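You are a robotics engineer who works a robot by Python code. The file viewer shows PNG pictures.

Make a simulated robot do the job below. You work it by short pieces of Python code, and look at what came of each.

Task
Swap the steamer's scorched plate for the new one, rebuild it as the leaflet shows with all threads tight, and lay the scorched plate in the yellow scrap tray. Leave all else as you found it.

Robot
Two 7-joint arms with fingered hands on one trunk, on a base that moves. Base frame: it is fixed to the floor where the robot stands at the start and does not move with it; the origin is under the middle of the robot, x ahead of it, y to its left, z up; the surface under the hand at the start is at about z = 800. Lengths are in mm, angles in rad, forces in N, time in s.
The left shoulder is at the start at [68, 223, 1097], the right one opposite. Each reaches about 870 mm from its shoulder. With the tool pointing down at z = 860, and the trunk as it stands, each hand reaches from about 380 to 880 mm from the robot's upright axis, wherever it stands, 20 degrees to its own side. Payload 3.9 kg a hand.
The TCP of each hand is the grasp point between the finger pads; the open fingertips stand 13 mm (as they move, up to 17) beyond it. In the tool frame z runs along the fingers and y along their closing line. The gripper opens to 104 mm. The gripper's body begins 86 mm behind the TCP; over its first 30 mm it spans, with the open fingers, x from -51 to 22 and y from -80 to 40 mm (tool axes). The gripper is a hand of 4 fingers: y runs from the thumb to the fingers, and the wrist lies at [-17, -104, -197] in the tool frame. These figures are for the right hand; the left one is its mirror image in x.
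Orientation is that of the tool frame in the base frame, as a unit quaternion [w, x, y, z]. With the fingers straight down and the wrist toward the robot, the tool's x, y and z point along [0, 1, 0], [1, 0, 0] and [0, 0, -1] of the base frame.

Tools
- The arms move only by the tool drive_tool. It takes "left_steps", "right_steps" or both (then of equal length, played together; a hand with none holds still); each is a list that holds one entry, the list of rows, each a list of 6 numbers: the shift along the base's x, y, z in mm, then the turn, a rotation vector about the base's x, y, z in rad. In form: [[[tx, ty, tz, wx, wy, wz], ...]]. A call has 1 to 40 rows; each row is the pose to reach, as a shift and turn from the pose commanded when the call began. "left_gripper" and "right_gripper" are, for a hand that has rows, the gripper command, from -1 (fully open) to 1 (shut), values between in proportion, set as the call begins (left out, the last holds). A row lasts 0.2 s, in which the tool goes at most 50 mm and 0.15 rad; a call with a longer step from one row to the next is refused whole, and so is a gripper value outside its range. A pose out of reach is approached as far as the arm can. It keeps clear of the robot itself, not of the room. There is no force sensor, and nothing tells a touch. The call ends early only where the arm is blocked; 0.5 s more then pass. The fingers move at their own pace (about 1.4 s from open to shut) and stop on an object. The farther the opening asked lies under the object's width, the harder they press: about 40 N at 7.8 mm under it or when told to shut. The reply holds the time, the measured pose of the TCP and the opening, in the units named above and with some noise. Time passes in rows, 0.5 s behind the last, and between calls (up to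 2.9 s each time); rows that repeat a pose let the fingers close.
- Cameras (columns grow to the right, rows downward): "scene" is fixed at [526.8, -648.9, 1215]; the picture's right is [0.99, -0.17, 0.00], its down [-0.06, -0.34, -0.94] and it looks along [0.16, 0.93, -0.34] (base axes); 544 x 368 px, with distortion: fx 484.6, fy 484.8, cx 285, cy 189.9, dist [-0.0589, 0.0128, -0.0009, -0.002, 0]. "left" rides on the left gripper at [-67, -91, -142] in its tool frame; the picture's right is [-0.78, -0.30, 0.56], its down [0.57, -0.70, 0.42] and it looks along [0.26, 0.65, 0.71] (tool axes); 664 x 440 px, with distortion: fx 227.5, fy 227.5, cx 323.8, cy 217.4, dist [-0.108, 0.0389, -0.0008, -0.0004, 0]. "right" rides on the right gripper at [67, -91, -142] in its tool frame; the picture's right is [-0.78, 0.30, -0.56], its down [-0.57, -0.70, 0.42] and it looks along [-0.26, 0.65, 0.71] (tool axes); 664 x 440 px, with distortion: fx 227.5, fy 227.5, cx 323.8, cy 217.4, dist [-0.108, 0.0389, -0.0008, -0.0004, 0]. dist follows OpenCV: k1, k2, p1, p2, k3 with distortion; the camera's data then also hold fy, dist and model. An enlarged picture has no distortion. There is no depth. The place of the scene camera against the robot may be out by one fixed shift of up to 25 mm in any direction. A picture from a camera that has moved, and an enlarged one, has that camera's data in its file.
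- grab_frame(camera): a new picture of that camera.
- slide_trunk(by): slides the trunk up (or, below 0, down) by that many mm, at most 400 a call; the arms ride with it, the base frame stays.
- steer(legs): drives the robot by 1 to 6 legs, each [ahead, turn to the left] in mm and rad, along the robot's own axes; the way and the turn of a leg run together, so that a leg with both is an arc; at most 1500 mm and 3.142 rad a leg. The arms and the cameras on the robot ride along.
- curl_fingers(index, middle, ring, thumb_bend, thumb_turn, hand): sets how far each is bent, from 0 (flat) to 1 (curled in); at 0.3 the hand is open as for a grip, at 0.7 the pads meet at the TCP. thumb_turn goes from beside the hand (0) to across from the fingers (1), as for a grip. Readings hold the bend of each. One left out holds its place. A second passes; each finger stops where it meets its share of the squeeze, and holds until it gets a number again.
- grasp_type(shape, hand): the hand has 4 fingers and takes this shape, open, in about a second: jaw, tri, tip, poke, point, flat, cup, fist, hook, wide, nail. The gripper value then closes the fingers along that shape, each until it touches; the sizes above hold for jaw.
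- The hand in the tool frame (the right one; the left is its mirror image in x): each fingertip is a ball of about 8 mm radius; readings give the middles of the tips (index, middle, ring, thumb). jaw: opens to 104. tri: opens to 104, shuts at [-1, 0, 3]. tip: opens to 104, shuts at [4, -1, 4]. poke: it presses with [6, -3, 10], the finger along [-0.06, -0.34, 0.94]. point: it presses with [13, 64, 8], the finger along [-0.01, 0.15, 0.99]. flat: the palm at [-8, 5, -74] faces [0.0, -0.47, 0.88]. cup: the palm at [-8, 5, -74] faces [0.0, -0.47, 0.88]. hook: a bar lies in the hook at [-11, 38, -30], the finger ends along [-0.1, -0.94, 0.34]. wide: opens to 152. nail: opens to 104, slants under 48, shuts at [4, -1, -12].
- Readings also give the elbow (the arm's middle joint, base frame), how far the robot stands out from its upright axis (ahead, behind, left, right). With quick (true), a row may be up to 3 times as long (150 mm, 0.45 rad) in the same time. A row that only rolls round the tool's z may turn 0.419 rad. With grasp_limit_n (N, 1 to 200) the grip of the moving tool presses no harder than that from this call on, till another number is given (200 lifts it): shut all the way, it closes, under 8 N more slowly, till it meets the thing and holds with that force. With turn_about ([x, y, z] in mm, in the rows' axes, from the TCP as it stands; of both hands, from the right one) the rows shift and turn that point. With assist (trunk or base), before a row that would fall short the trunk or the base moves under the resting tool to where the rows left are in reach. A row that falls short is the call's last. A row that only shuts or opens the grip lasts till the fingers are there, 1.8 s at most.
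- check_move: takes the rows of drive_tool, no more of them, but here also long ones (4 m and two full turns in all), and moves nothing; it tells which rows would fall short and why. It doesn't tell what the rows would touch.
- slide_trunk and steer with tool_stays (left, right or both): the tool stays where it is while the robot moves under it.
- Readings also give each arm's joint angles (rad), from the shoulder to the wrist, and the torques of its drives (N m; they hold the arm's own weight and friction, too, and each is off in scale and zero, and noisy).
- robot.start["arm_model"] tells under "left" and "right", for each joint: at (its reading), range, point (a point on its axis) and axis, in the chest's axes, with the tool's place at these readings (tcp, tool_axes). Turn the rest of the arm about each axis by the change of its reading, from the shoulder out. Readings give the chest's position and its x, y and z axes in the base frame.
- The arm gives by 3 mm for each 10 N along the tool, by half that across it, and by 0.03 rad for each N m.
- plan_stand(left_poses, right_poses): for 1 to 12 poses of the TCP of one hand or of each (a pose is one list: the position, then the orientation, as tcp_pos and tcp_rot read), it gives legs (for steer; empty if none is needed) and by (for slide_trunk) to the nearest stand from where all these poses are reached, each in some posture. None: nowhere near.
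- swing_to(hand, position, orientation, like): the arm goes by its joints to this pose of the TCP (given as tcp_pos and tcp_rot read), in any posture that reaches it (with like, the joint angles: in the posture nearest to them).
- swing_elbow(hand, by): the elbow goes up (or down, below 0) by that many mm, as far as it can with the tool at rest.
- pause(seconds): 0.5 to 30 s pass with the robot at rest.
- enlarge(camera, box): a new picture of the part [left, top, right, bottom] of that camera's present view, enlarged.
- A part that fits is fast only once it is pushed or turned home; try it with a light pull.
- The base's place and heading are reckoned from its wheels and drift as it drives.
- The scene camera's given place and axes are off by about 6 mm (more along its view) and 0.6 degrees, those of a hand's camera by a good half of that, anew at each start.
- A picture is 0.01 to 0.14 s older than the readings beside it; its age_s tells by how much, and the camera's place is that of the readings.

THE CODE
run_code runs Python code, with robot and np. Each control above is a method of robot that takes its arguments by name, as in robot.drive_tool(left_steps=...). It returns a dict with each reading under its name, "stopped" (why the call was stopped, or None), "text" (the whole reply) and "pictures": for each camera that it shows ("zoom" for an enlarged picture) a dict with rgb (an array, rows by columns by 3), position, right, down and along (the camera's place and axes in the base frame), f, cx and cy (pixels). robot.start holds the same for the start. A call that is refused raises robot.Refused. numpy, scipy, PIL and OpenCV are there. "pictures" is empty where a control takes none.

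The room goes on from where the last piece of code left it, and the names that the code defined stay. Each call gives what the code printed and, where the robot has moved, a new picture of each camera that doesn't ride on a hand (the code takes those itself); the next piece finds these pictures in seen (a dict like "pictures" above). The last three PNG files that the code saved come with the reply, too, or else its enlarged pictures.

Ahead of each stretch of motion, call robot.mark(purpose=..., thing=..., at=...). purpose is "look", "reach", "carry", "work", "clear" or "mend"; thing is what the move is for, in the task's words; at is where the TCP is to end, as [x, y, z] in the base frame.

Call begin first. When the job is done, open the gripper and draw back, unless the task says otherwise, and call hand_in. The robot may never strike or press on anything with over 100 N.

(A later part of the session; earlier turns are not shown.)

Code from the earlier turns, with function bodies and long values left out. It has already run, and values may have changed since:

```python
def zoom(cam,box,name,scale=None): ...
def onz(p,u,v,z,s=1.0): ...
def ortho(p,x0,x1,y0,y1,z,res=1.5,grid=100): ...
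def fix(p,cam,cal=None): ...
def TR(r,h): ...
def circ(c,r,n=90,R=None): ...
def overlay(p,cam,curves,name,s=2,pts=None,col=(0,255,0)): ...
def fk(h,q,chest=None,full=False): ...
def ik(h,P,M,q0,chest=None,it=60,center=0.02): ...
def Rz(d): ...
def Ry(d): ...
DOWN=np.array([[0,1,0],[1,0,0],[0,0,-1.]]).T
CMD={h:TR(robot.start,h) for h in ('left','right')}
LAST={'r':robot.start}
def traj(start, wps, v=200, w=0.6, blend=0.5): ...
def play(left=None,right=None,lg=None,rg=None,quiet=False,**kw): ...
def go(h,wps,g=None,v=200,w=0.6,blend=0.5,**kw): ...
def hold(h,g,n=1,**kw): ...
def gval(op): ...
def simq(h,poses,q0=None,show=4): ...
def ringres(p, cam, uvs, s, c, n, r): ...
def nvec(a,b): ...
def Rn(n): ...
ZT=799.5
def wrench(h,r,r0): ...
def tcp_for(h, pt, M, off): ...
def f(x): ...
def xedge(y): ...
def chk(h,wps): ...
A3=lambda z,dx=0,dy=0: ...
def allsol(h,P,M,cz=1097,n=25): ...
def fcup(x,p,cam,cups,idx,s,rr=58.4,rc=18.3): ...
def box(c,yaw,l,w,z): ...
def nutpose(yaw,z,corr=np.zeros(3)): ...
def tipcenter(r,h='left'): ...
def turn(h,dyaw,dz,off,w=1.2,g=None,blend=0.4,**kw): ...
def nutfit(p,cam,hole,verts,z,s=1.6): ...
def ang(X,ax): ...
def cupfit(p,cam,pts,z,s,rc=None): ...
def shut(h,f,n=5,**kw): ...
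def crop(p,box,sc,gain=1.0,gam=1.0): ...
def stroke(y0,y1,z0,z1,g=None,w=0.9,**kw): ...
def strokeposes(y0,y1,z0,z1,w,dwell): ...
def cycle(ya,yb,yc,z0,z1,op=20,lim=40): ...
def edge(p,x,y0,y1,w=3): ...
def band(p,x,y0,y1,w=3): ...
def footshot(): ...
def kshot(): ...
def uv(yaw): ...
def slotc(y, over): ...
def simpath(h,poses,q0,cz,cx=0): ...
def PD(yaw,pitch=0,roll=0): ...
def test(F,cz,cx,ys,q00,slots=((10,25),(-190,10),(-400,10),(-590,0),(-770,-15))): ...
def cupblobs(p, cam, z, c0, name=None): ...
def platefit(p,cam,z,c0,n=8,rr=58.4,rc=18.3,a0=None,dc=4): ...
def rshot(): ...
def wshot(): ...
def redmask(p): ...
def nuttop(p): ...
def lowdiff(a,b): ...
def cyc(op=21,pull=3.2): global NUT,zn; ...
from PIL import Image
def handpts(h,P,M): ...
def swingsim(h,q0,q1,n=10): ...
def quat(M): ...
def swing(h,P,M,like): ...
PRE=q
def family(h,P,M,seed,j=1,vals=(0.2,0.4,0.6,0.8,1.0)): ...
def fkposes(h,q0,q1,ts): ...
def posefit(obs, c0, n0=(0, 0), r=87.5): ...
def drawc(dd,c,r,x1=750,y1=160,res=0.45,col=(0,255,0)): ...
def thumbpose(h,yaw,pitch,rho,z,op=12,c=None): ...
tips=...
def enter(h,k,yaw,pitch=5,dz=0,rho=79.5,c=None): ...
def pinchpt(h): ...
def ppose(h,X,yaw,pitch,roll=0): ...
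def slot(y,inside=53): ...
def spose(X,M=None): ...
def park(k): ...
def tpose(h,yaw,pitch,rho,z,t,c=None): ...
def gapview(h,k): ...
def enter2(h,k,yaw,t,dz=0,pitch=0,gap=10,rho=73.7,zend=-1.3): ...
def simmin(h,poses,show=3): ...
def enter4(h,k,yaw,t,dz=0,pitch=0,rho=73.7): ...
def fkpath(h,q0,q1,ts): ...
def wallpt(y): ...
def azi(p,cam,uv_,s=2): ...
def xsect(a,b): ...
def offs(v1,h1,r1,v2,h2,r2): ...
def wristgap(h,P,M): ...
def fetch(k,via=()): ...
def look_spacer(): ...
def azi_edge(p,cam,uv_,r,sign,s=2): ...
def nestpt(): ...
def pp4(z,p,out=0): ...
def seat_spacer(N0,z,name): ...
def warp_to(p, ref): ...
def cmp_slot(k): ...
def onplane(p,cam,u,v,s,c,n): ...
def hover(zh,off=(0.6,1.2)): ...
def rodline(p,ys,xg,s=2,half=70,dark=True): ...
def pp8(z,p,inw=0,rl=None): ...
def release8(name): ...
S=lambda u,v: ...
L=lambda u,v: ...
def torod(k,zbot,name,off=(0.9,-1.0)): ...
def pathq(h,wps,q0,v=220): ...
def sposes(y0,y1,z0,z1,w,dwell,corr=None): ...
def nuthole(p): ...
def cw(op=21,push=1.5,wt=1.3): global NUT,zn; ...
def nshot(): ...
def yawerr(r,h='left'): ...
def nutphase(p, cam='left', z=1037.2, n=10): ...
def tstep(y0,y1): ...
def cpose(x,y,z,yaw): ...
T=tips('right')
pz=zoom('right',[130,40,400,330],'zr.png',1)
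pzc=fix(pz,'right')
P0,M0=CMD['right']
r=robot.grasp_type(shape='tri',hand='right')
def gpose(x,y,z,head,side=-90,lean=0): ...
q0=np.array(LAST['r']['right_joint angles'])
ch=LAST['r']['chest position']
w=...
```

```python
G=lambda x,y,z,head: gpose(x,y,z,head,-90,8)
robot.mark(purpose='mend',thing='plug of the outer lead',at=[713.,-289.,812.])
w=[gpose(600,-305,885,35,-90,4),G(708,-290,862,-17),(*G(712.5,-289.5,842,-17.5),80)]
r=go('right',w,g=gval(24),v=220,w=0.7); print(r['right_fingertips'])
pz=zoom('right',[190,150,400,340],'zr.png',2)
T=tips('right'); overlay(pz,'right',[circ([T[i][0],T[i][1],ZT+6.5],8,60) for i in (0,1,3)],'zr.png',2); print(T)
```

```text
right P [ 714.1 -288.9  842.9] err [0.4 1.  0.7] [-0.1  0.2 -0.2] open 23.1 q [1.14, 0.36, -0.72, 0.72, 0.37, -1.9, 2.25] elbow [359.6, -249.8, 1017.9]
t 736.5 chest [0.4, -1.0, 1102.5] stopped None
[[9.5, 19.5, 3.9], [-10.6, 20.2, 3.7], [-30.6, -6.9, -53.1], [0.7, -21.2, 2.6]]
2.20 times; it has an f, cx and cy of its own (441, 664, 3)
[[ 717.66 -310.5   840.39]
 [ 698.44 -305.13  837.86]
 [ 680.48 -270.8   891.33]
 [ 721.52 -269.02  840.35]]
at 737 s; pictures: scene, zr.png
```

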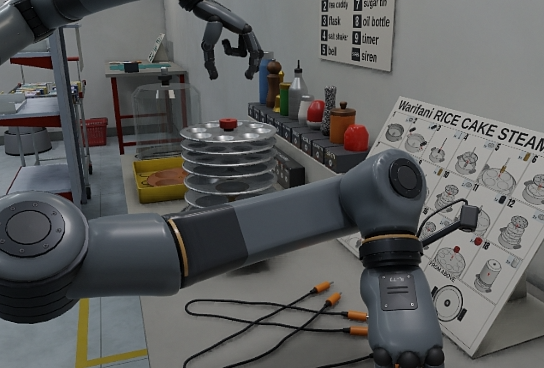

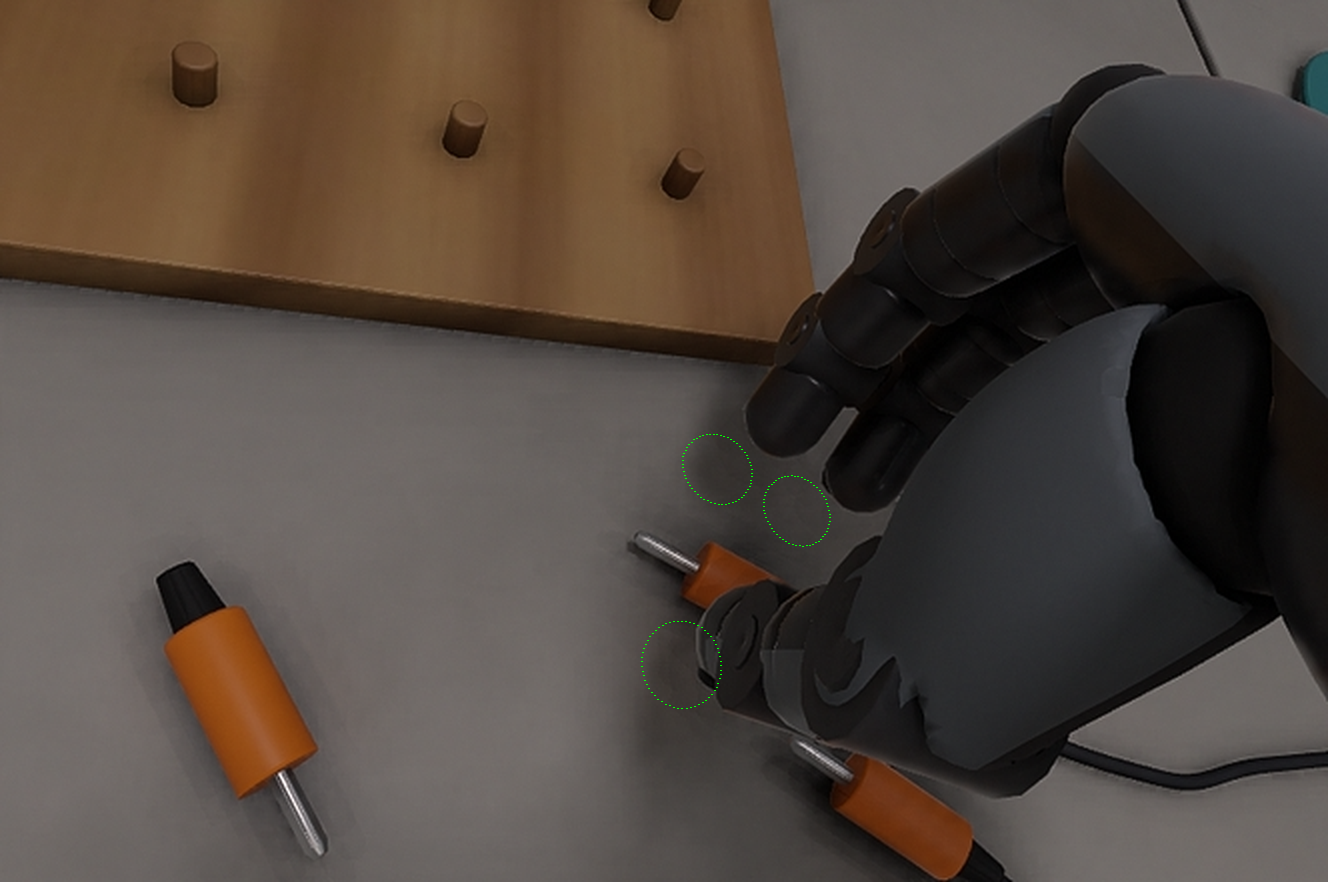

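```python
f=fix(pz,'right'); O=lambda u,v,z=806: onz(f,u,v,z,2)
print('d tip',O(637,540),'front',O(696,572)); print('c tip',O(797,744),'front',O(849,781),'back',O(958,852))
print('loose',O(278,772),O(205,628),'dia',np.linalg.norm(O(240,797)-O(317,748)))
print('board',O(0,277,ZT),O(400,324,ZT),O(770,364,ZT))
pp_=fix(PRE,'right'); im=ortho(pp_,680,770,-330,-140,806,res=0.2,grid=20); im.save('a.png')
```

```text
d tip [ 733.29 -291.25  806.  ] front [ 720.37 -287.16  806.  ]
c tip [ 696.8  -257.63  806.  ] front [ 685.45 -252.27  806.  ] back [ 661.21 -241.98  806.  ]
loose [ 784.73 -243.58  806.  ] [ 801.24 -262.83  806.  ] dia 11.558836137506908
board [ 852.32 -317.92  799.5 ] [ 787.08 -329.18  799.5 ] [ 703.88 -344.51  799.5 ]
at 737 s; pictures: a.png
```

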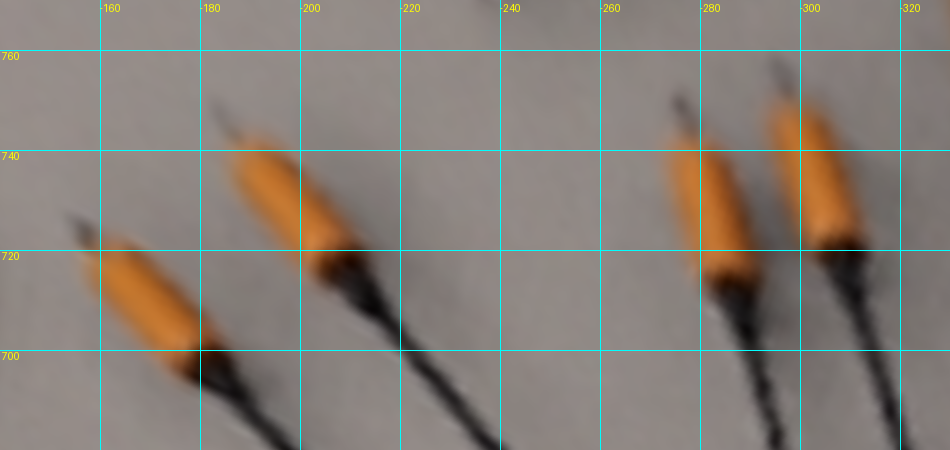

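```python
r=go('right',[(*G(708,-284.3,826,-17.5),60),(*G(708,-284.3,812.3,-17.5),40)],blend=0.3,quiet=True); print(TR(r,'right')[0],tips('right')[[0,1,3]])
r=hold('right',gval(6),3,quiet=True); print(r['right_opening'],r['right_fingertips'])
robot.mark(purpose='mend',thing='plug of the outer lead',at=[733.,-303.,812.])
r=go('right',[G(712,-287,815,-12),G(730,-301,815,12),(*G(733,-303.5,812.8,16),20)],v=50,w=0.5,blend=0.3); print(r['right_fingertips'])
pz=zoom('right',[190,150,400,340],'zr.png',2)
```

```text
[ 708.6 -284.5  813.6] [[ 712.15 -306.11  811.13]
 [ 692.61 -299.58  809.71]
 [ 716.03 -264.63  811.01]]
8.7 [[8.1, 9.6, 4.1], [-11.0, 13.1, 2.6], [-30.2, -6.2, -60.7], [0.0, -11.6, 2.3]]
right P [ 733.8 -302.7  814.8] err [-0.4  0.4  1.8] [-0.2  0.1 -0.1] open 7.9 q [0.94, 0.56, -0.78, 1.07, 0.36, -1.6, 1.84] elbow [326.9, -318.3, 982.9]
t 741.4 chest [-0.3, -0.0, 1104.0] stopped None
[[7.2, 8.5, 3.1], [-10.7, 12.5, 2.5], [-30.2, -6.2, -58.9], [0.6, -11.0, 2.3]]
2.20 times; it has an f, cx and cy of its own (441, 664, 3)
at 741 s; pictures: scene, zr.png
```

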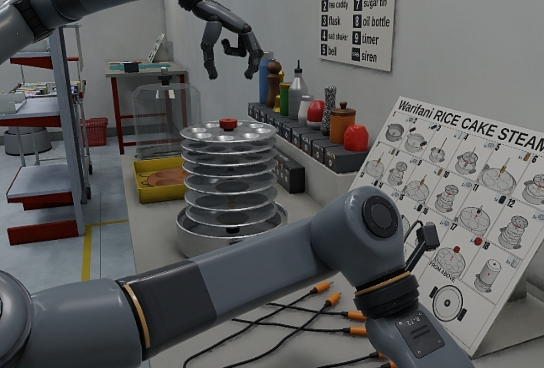

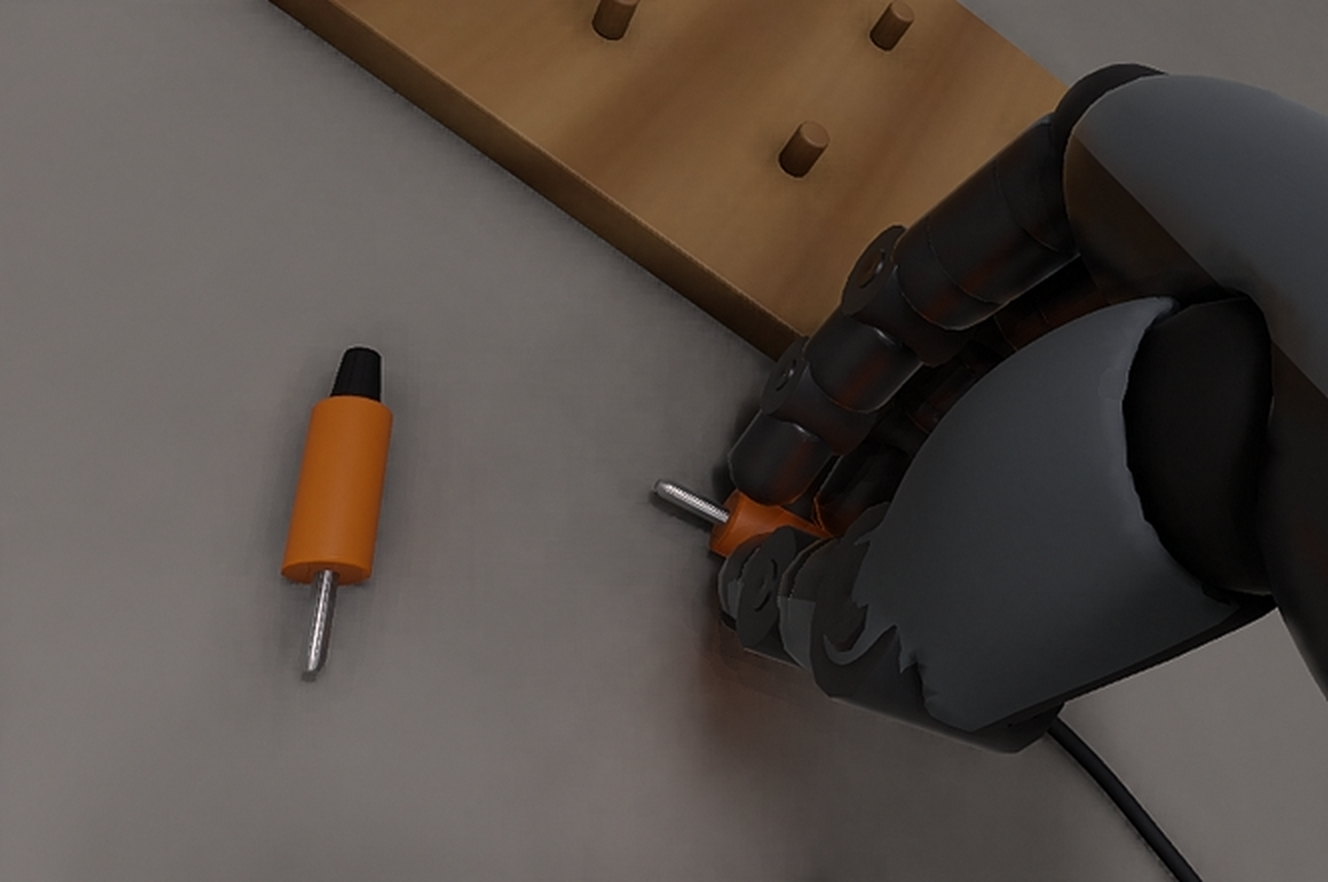

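```python
robot.mark(purpose='mend',thing='second plug of the outer lead',at=[673.,-247.,812.])
w=[(*G(733,-303.5,838,16),90),G(690,-258,846,-14),(*G(675,-248,840,-21),80)]
assert chk('right',w+[G(673,-247,812,-22)])
r=play(right=[CMD['right']]*2+traj(CMD['right'],w,v=160,w=0.7,blend=0.4),rg=gval(22))
pz=zoom('right',[150,130,420,360],'zr.png',2)
T=tips('right'); overlay(pz,'right',[circ([T[i][0],T[i][1],806],8,60) for i in (0,1,3)],'zr.png',2); print(T)
```

```text
every row is in reach
right P [ 674.9 -248.1  839.9] err [-1.3  0.4 -0.3] [ 0.1  0.2 -0. ] open 23.2 q [1.18, 0.56, -1.09, 1.09, 0.86, -2.01, 2.61] elbow [358.6, -294.5, 1037.7]
t 745.1 chest [-0.8, 0.0, 1103.1] stopped None
1.78 times; it has an f, cx and cy of its own (441, 664, 3)
[[ 676.44 -268.08  836.02]
 [ 658.11 -262.    834.68]
 [ 642.69 -228.06  889.3 ]
 [ 681.49 -230.06  837.05]]
at 745 s; pictures: scene, zr.png
```

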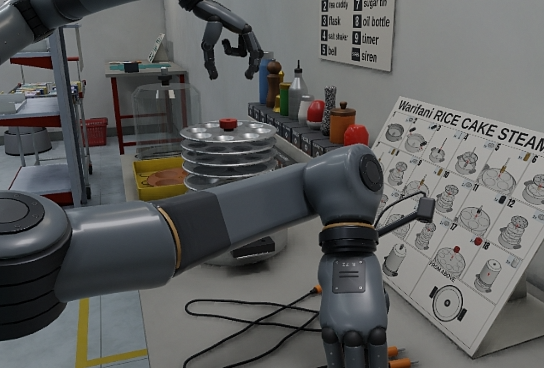

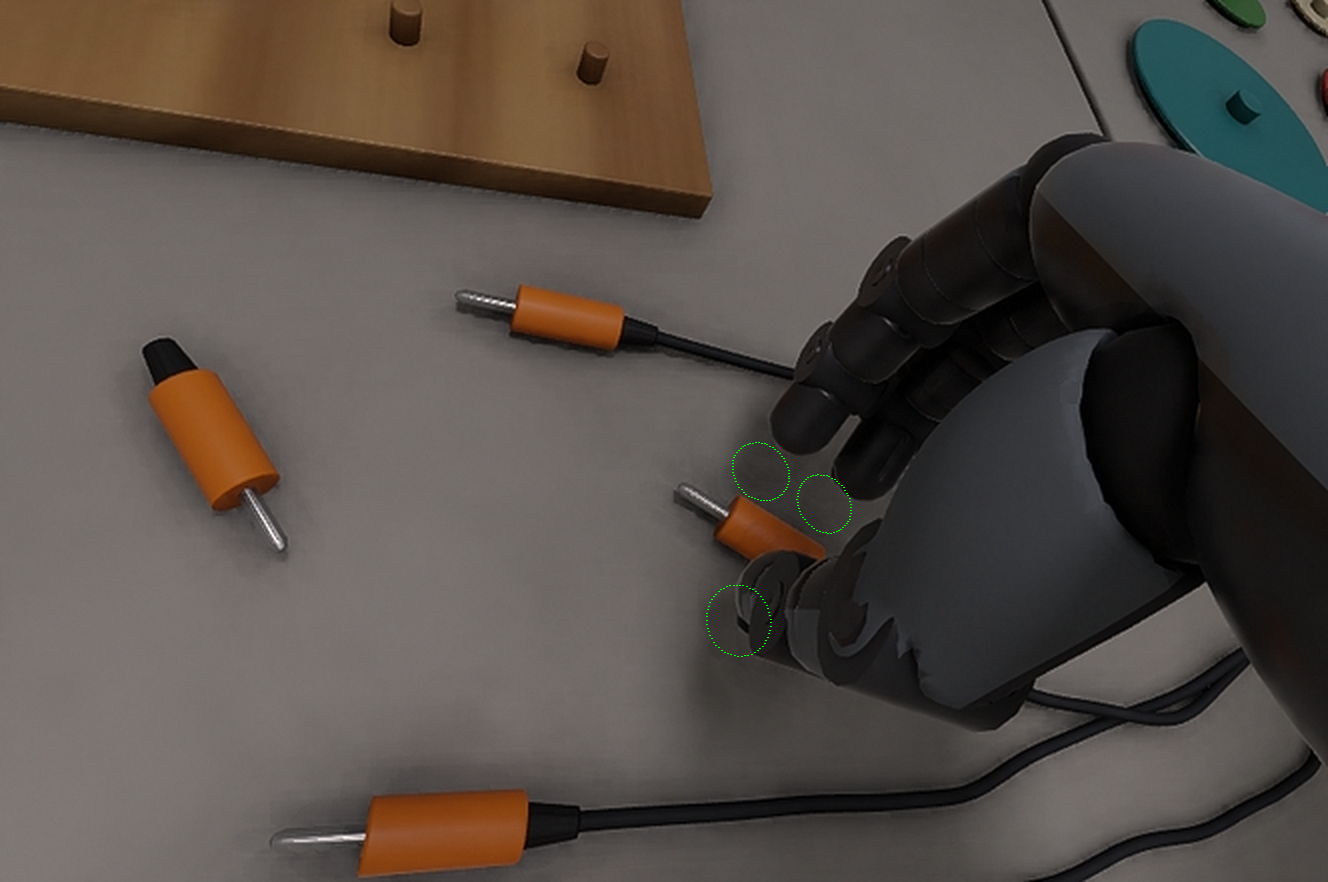

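```python
f=fix(pz,'right'); O=lambda u,v,z=805.5: onz(f,u,v,z,2)
def plug(front,other,back=True):
    a,b=O(*front),O(*other); d=(a-b) if back else (b-a); d/=np.linalg.norm(d); return (a-13*d)[:2].round(1),round(float(np.degrees(np.arctan2(d[1],d[0]))),1)
print('d',plug((515,309),(621,328))); cc,hc=plug((727,517),(680,489),False); print('c',cc,hc,'b',plug((366,836),(527,826)))
assert np.linalg.norm(cc-[673,-250])<7
r=go('right',[(*G(cc[0]+0.5,cc[1],826,-21),60),(*G(cc[0]+0.5,cc[1],811.8,-21),40)],blend=0.3,quiet=True); print(TR(r,'right')[0],tips('right')[[0,1,3]])
r=hold('right',gval(6),3,quiet=True); print(r['right_opening'],r['right_fingertips'])
robot.mark(purpose='mend',thing='second plug of the outer lead',at=[727.,-271.,812.])
r=go('right',[G(cc[0]+6,cc[1]-3,814.5,-18),G(715,-268,814.5,5),(*G(727,-271,812,15),25)],v=55,w=0.5,blend=0.3); print(r['right_fingertips'])
pz=zoom('right',[150,130,420,360],'zr.png',2)
```

```text
d (array([ 730.6, -301.4]), 3.2)
c [ 673.2 -249.5] -23.3 b (array([ 736.2, -188.8]), 2.6)
[ 674.9 -250.2  814.8] [[ 676.45 -270.18  810.93]
 [ 658.86 -263.63  809.43]
 [ 681.5  -232.16  811.95]]
10.2 [[8.8, 10.6, 3.0], [-10.4, 11.3, 3.1], [-30.3, -6.0, -59.9], [-0.3, -11.5, 2.3]]
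right P [ 727.4 -269.2  814.1] err [-0.8  1.5  1.9] [-0.1  0.   0.1] open 9.5 q [1.14, 0.71, -1.22, 1.18, 0.74, -1.57, 2.1] elbow [345.4, -336.1, 1041.9]
t 750.5 chest [-0.5, 0.8, 1102.0] stopped None
[[7.8, 9.9, 3.2], [-11.6, 10.0, 3.1], [-30.3, -6.2, -57.8], [-0.3, -11.5, 2.3]]
1.78 times; it has an f, cx and cy of its own (441, 664, 3)
at 751 s; pictures: scene, zr.png
```

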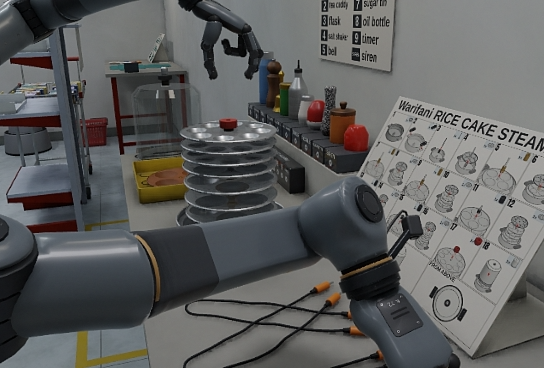

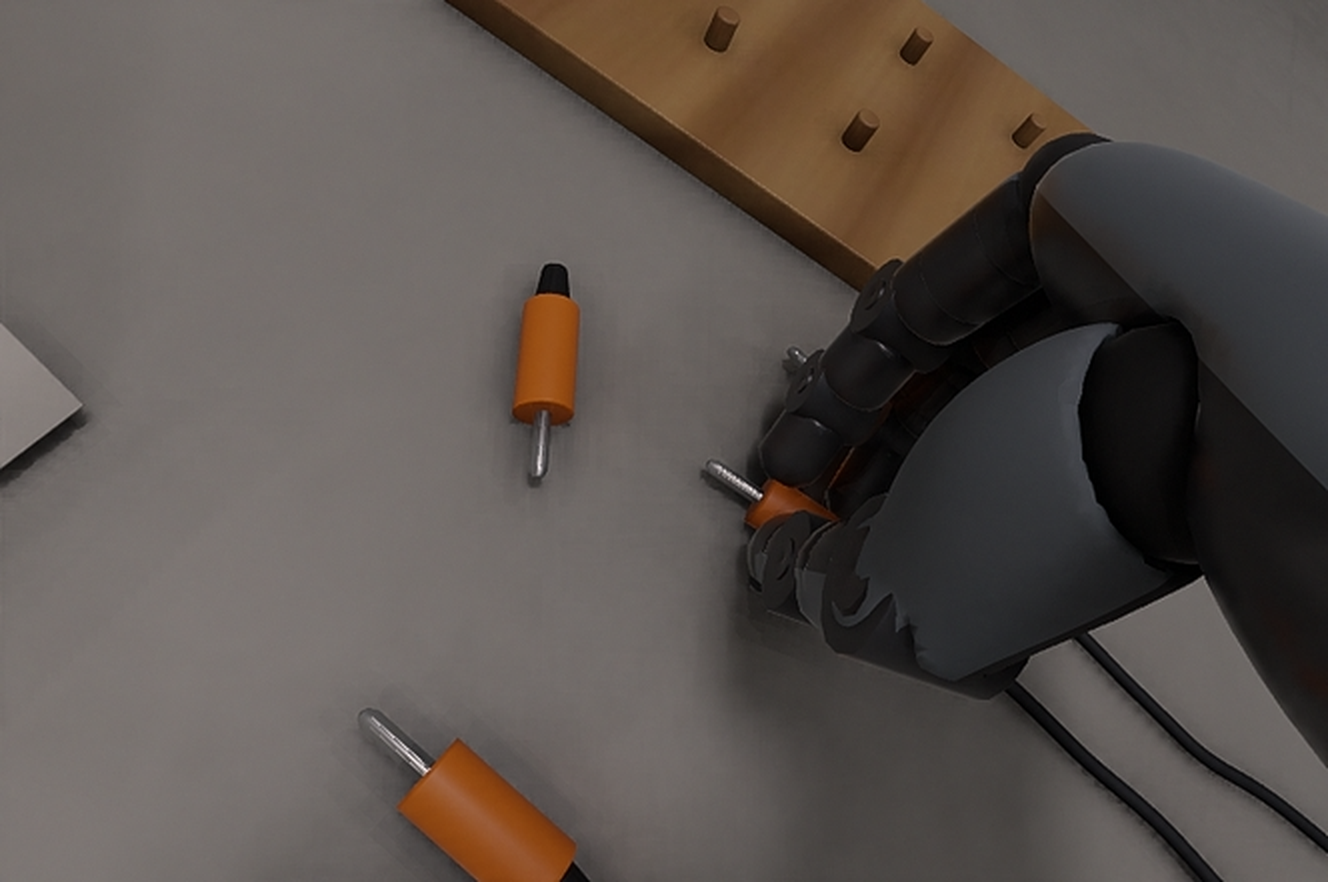

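```python
robot.mark(purpose='mend',thing='loops of the two leads',at=[540.,-240.,900.])
w=[(*G(727,-271,840,15),90),(np.array([560,-235,900.]),Rz(-25)@DOWN)]
assert chk('right',w)
r=play(right=[CMD['right']]*2+traj(CMD['right'],w,v=200,w=0.7,blend=0.4),rg=gval(18))
r=robot.grasp_type(shape='poke',hand='right'); LAST['r']=r; print(r['right_fingertips'])
pr=robot.grab_frame(camera='right')['pictures']['right']; Image.fromarray(pr['rgb']).resize((1328,880),Image.LANCZOS).save('r.png')
Image.fromarray(np.concatenate([np.array(ortho(fix(p_,'right'),420,770,-380,-140,ZT+2,res=0.4,grid=50)) for p_ in (PRE,pr)],1)).save('a.png')
```

```text
every row is in reach
right P [ 558.7 -234.1  900.2] err [-1.3  0.9  0.2] [ 0.  -0.3 -0.1] open 19.1 q [0.98, 1.37, -1.08, 2.25, 0.81, -1.44, 1.62] elbow [230.2, -475.6, 1109.1]
t 754.2 chest [-0.8, 0.4, 1101.1] stopped None
[[6.4, 4.2, 4.0], [-11.0, -3.4, -44.2], [-30.6, -7.0, -47.9], [13.9, 0.2, -35.0]]
at 756 s; pictures: scene, r.png, a.png
```

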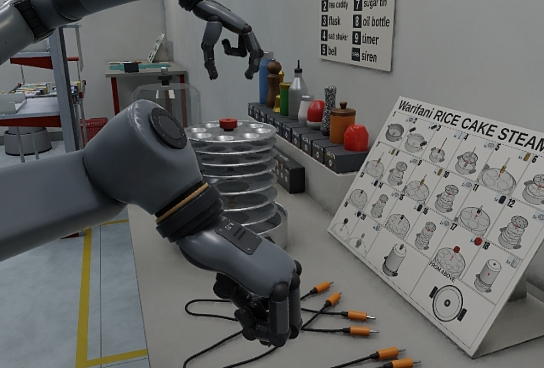

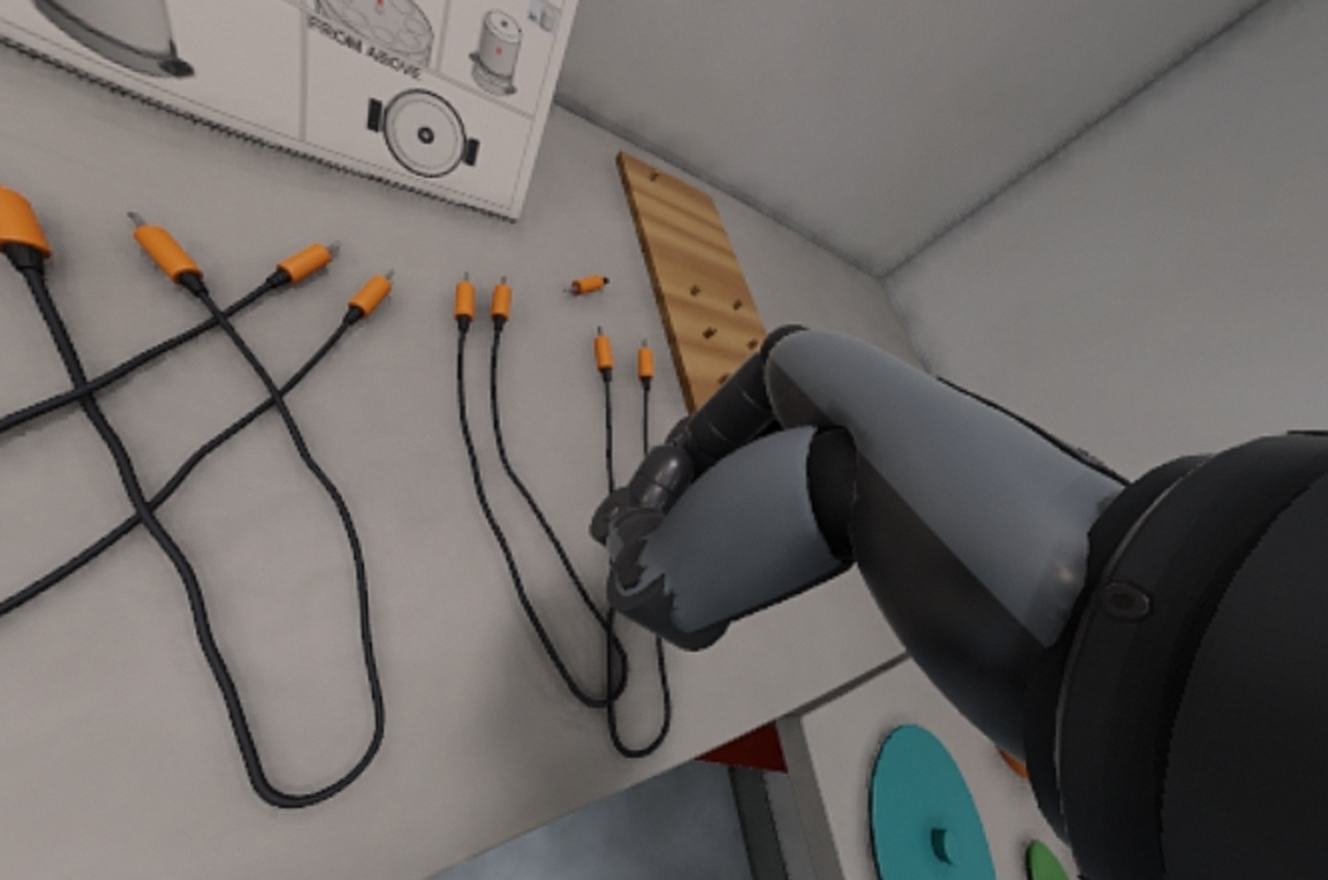

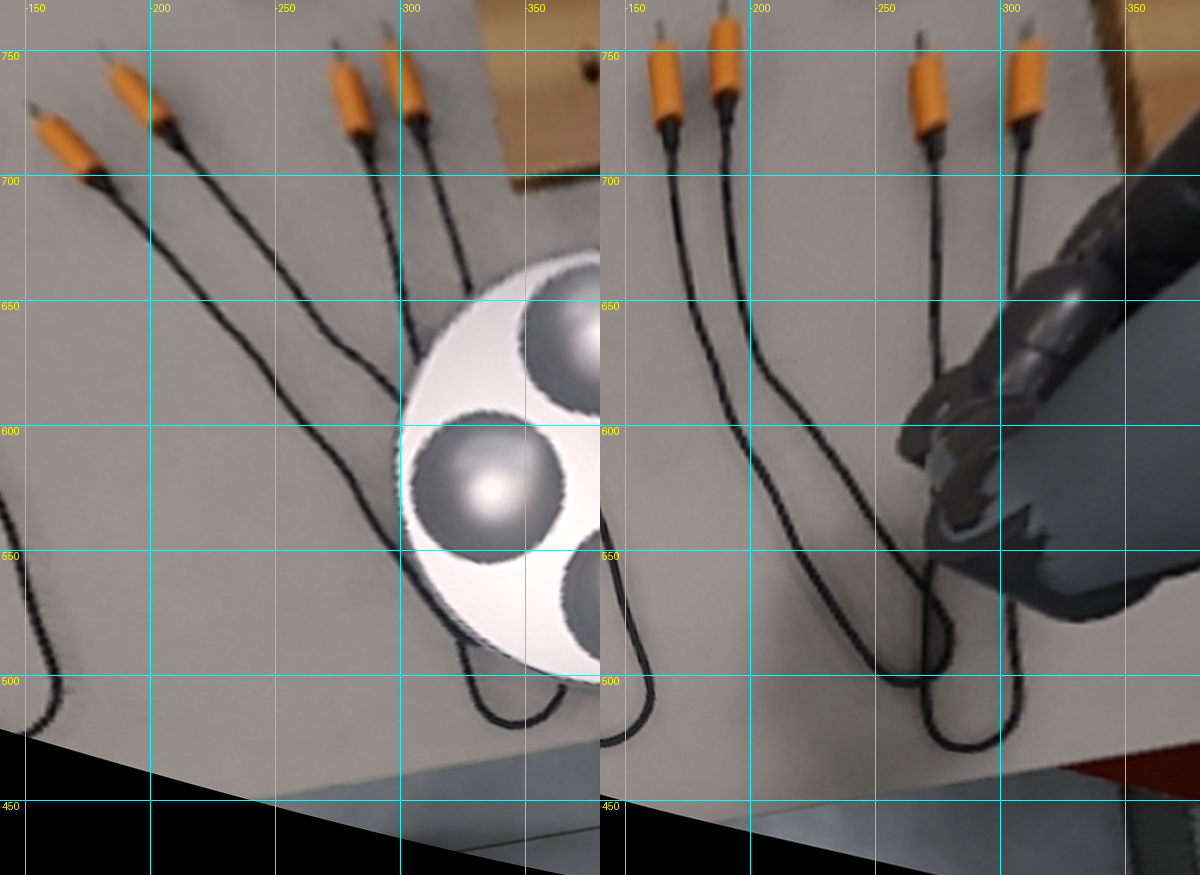

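```python
FT=np.array([6.4,4.2,0])
def fpose(x,y,z,yaw=-50): M=Rz(yaw)@DOWN; return (np.array([x,y,z])-M@FT,M)
robot.mark(purpose='mend',thing='loop of the outer lead',at=[498.,-360.,812.])
w=[fpose(488,-284,845),(*fpose(486,-288,811.8),50),(*fpose(488,-305,811.5),60),(*fpose(499,-360,811.5),60)]
assert chk('right',w)
r=go('right',w,v=200,blend=0.25); print(r['right_fingertips'],tips('right')[0])
pr=robot.grab_frame(camera='right')['pictures']['right']; Image.fromarray(pr['rgb']).resize((1328,880),Image.LANCZOS).save('r.png')
Image.fromarray(np.concatenate([np.array(ortho(fix(p_,'right'),420,770,-400,-140,ZT+2,res=0.4,grid=50)) for p_ in (PRE,pr)],1)).save('a.png')
```

```text
every row is in reach
right P [ 491.5 -361.7  812.6] err [ 0.1 -0.8  1.1] [ 0.  -0.1  0.4] open 0.0 q [0.7, 1.62, -1.16, 2.3, 0.66, -1.35, 2.01] elbow [157.5, -502.3, 1124.5]
t 759.2 chest [-0.1, -0.8, 1105.2] stopped None
[[6.9, -0.8, 2.4], [-11.5, -4.3, -45.8], [-30.8, -6.2, -54.1], [7.7, -4.0, -40.7]] [ 496.24 -356.62  810.21]
at 759 s; pictures: scene, r.png, a.png
```

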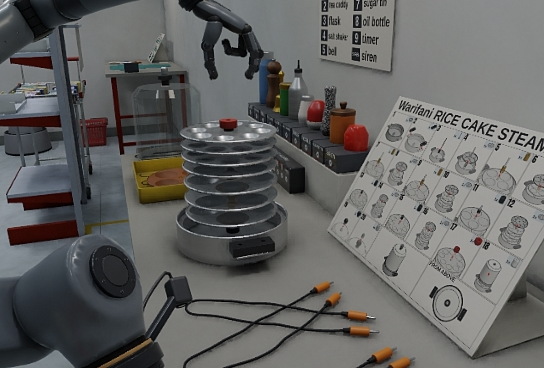

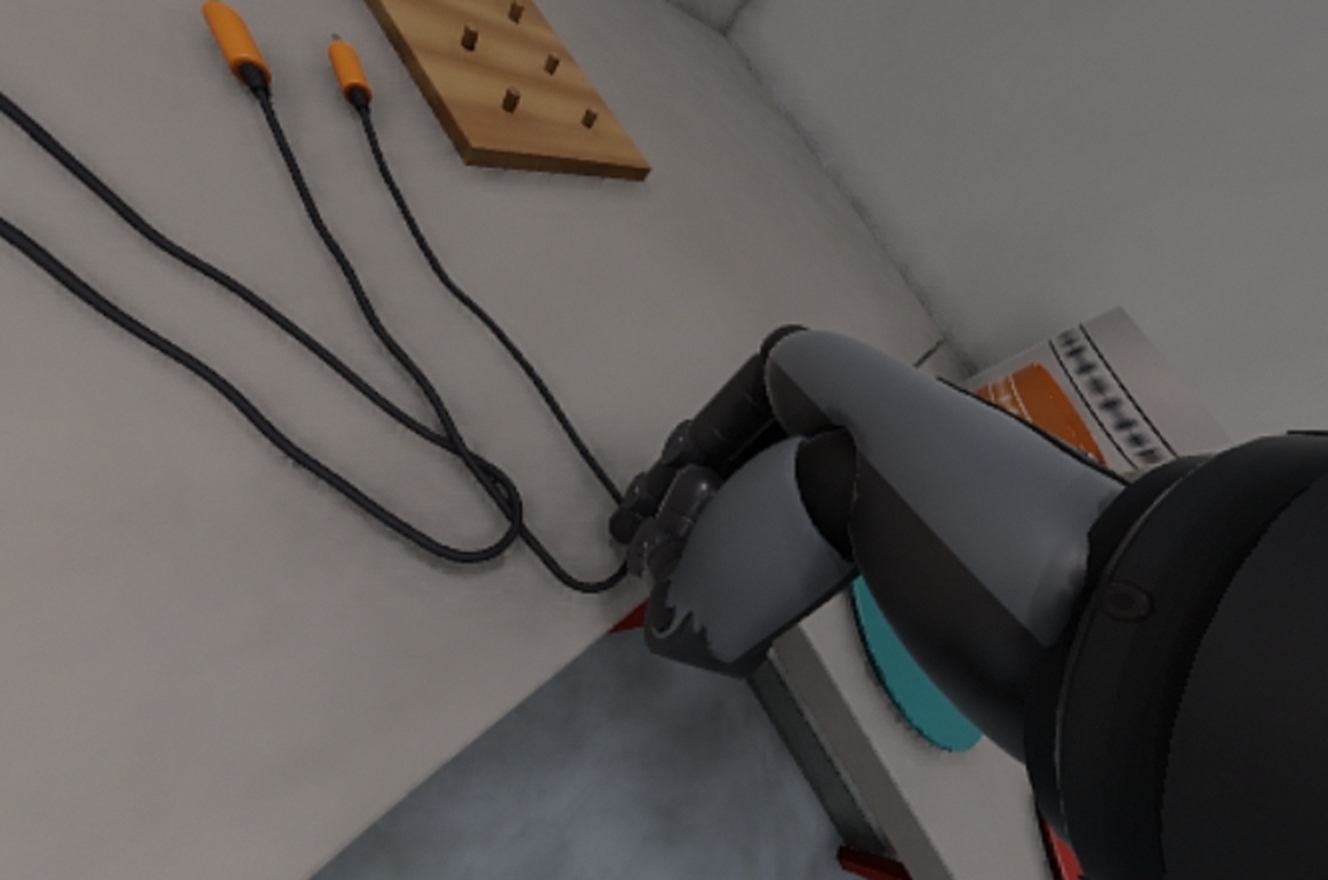

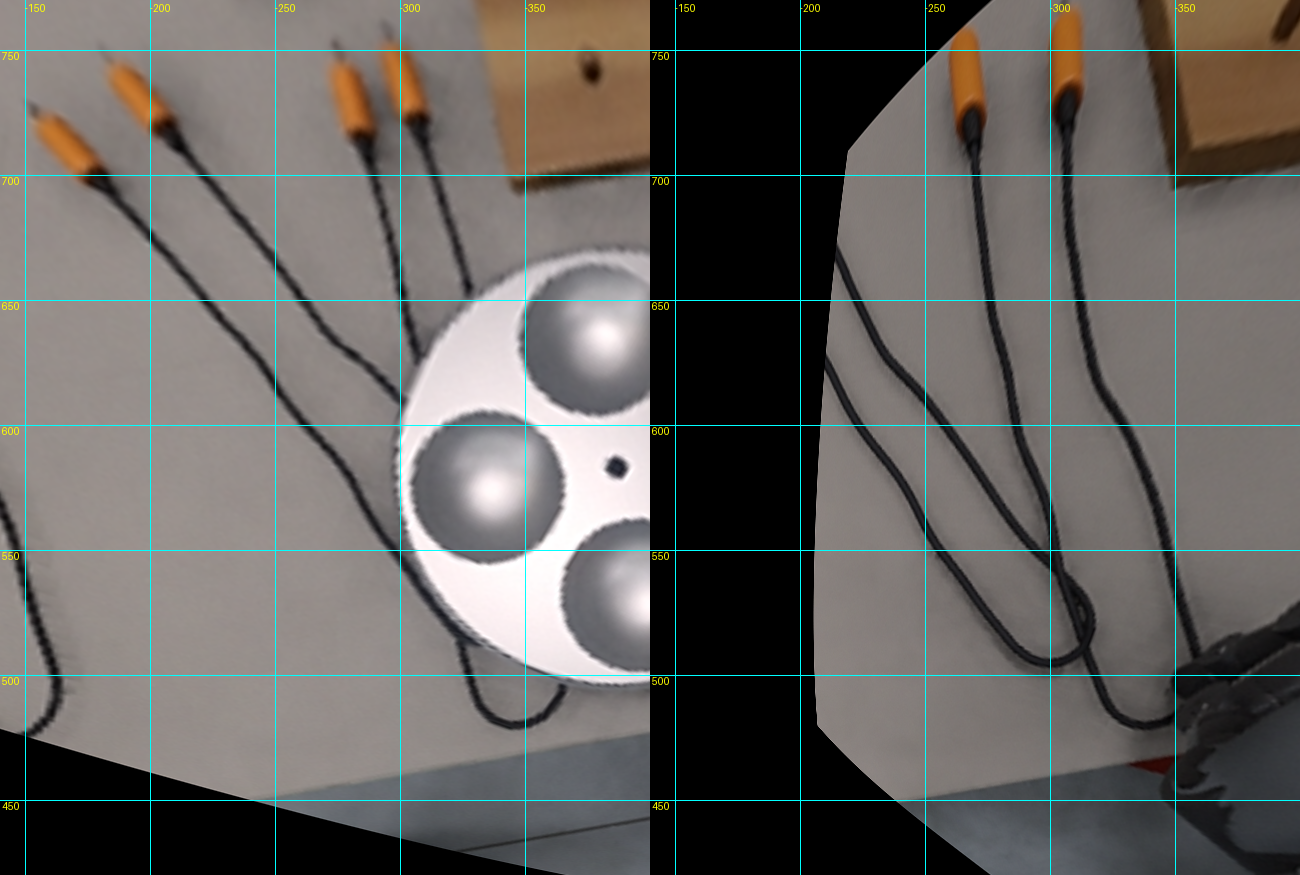

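```python
zs=zoom('scene',[290,260,440,368],'zs.png',2)
pk=zoom('left',[540,0,664,100],'zl.png',1)
Image.fromarray(np.concatenate([np.array(ortho(fix(p_,c_),640,780,-240,40,805.5,res=0.4,grid=20)) for p_,c_ in ((PRE,'right'),(robot.start['pictures']['scene'],'scene'),(zs,'scene'))],0)).save('a.png')
```

```text
3.35 times; it has an f, cx and cy of its own (371, 544, 3)
3.96 times; it has an f, cx and cy of its own (441, 664, 3)
at 759 s; pictures: zs.png, zl.png, a.png
```

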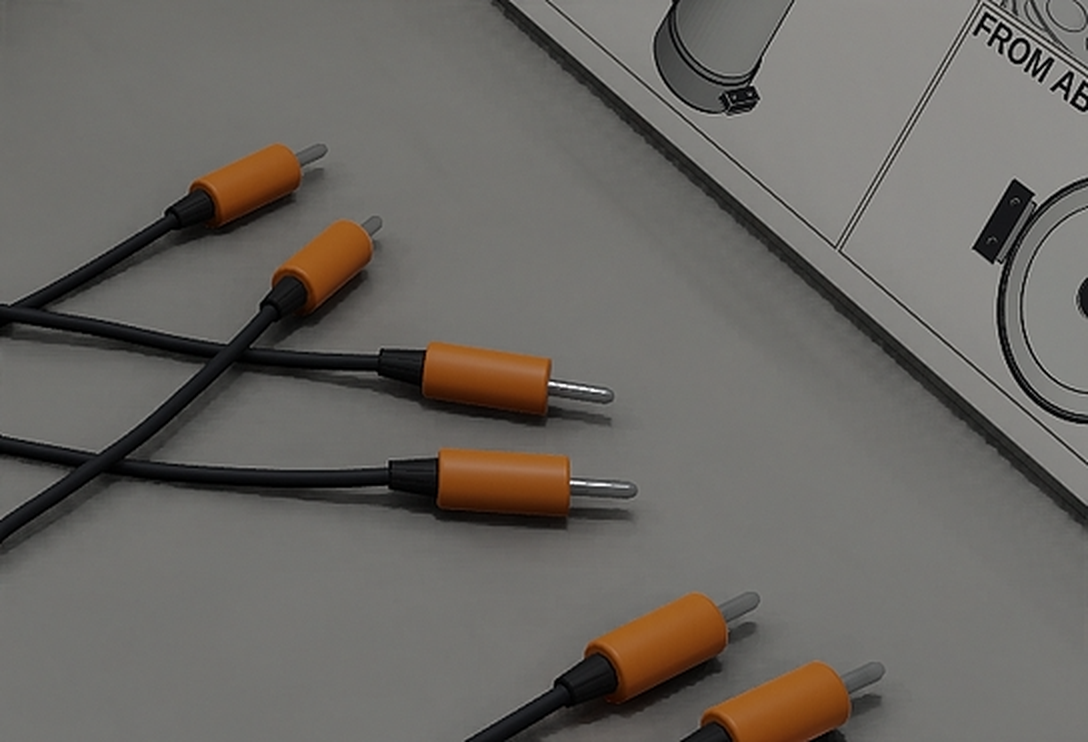

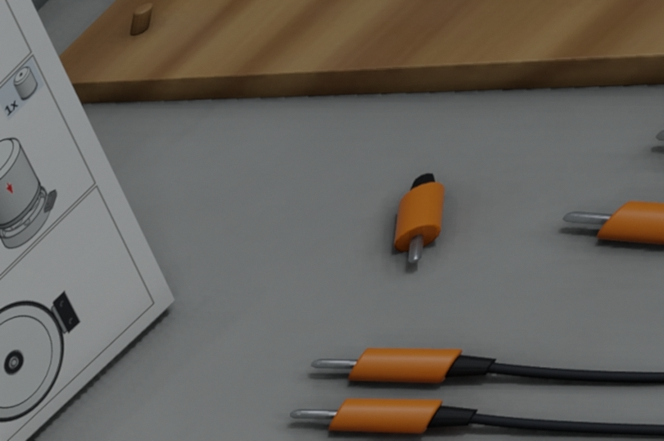

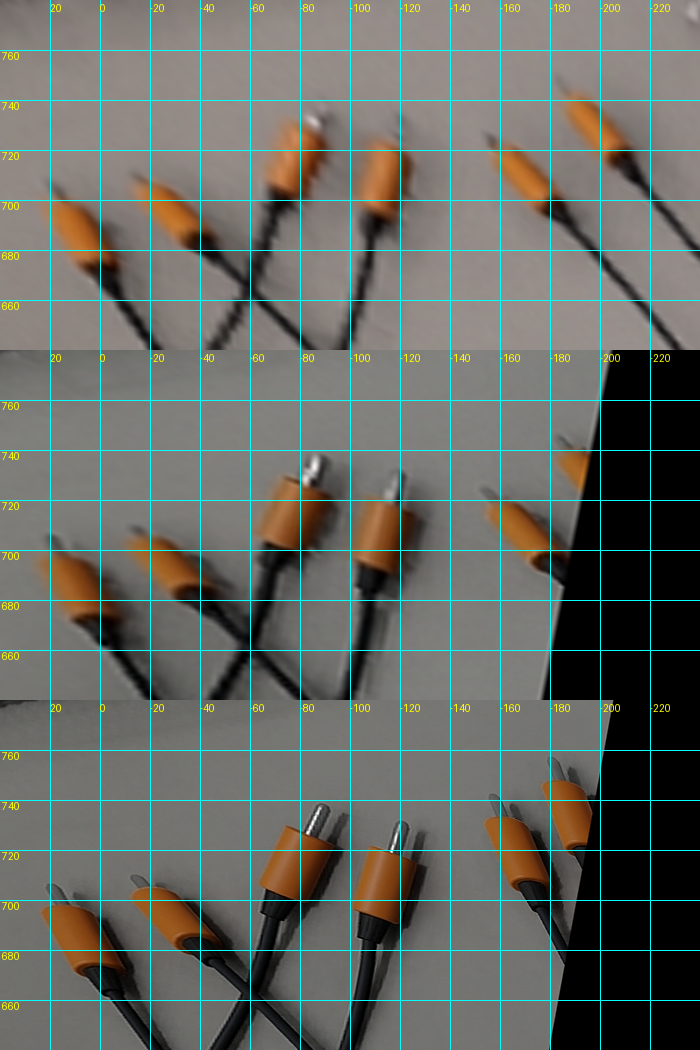

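```python
robot.mark(purpose='mend',thing='loop of the inner lead',at=[577.,-274.,812.])
w=[(*fpose(497,-356,835),80),fpose(548,-240,838),(*fpose(553,-230,828),100),(*fpose(554,-232,811.8),50),(*fpose(560,-244,811.5),60),(*fpose(577,-276,811.5),60),(*fpose(574,-271,818),50),(*fpose(574,-271,840),100),(np.array([560,-230,905.]),Rz(-30)@DOWN)]
assert chk('right',w)
r=go('right',w,v=200,blend=0.2)
pr=robot.grab_frame(camera='right')['pictures']['right']; Image.fromarray(pr['rgb']).resize((1328,880),Image.LANCZOS).save('r.png')
Image.fromarray(np.concatenate([np.array(ortho(fix(p_,'right'),420,770,-400,-140,ZT+2,res=0.4,grid=50)) for p_ in (PRE,pr)],1)).save('a.png')
```

```text
every row is in reach
right P [ 560.  -230.3  905.6] err [ 0.  -0.3  0.6] [-0.   0.3  0. ] open 0.0 q [1.01, 1.32, -1.09, 2.22, 0.83, -1.53, 1.69] elbow [242.0, -464.7, 1105.6]
t 763.2 chest [-0.1, -0.8, 1105.6] stopped None
at 763 s; pictures: scene, r.png, a.png
```

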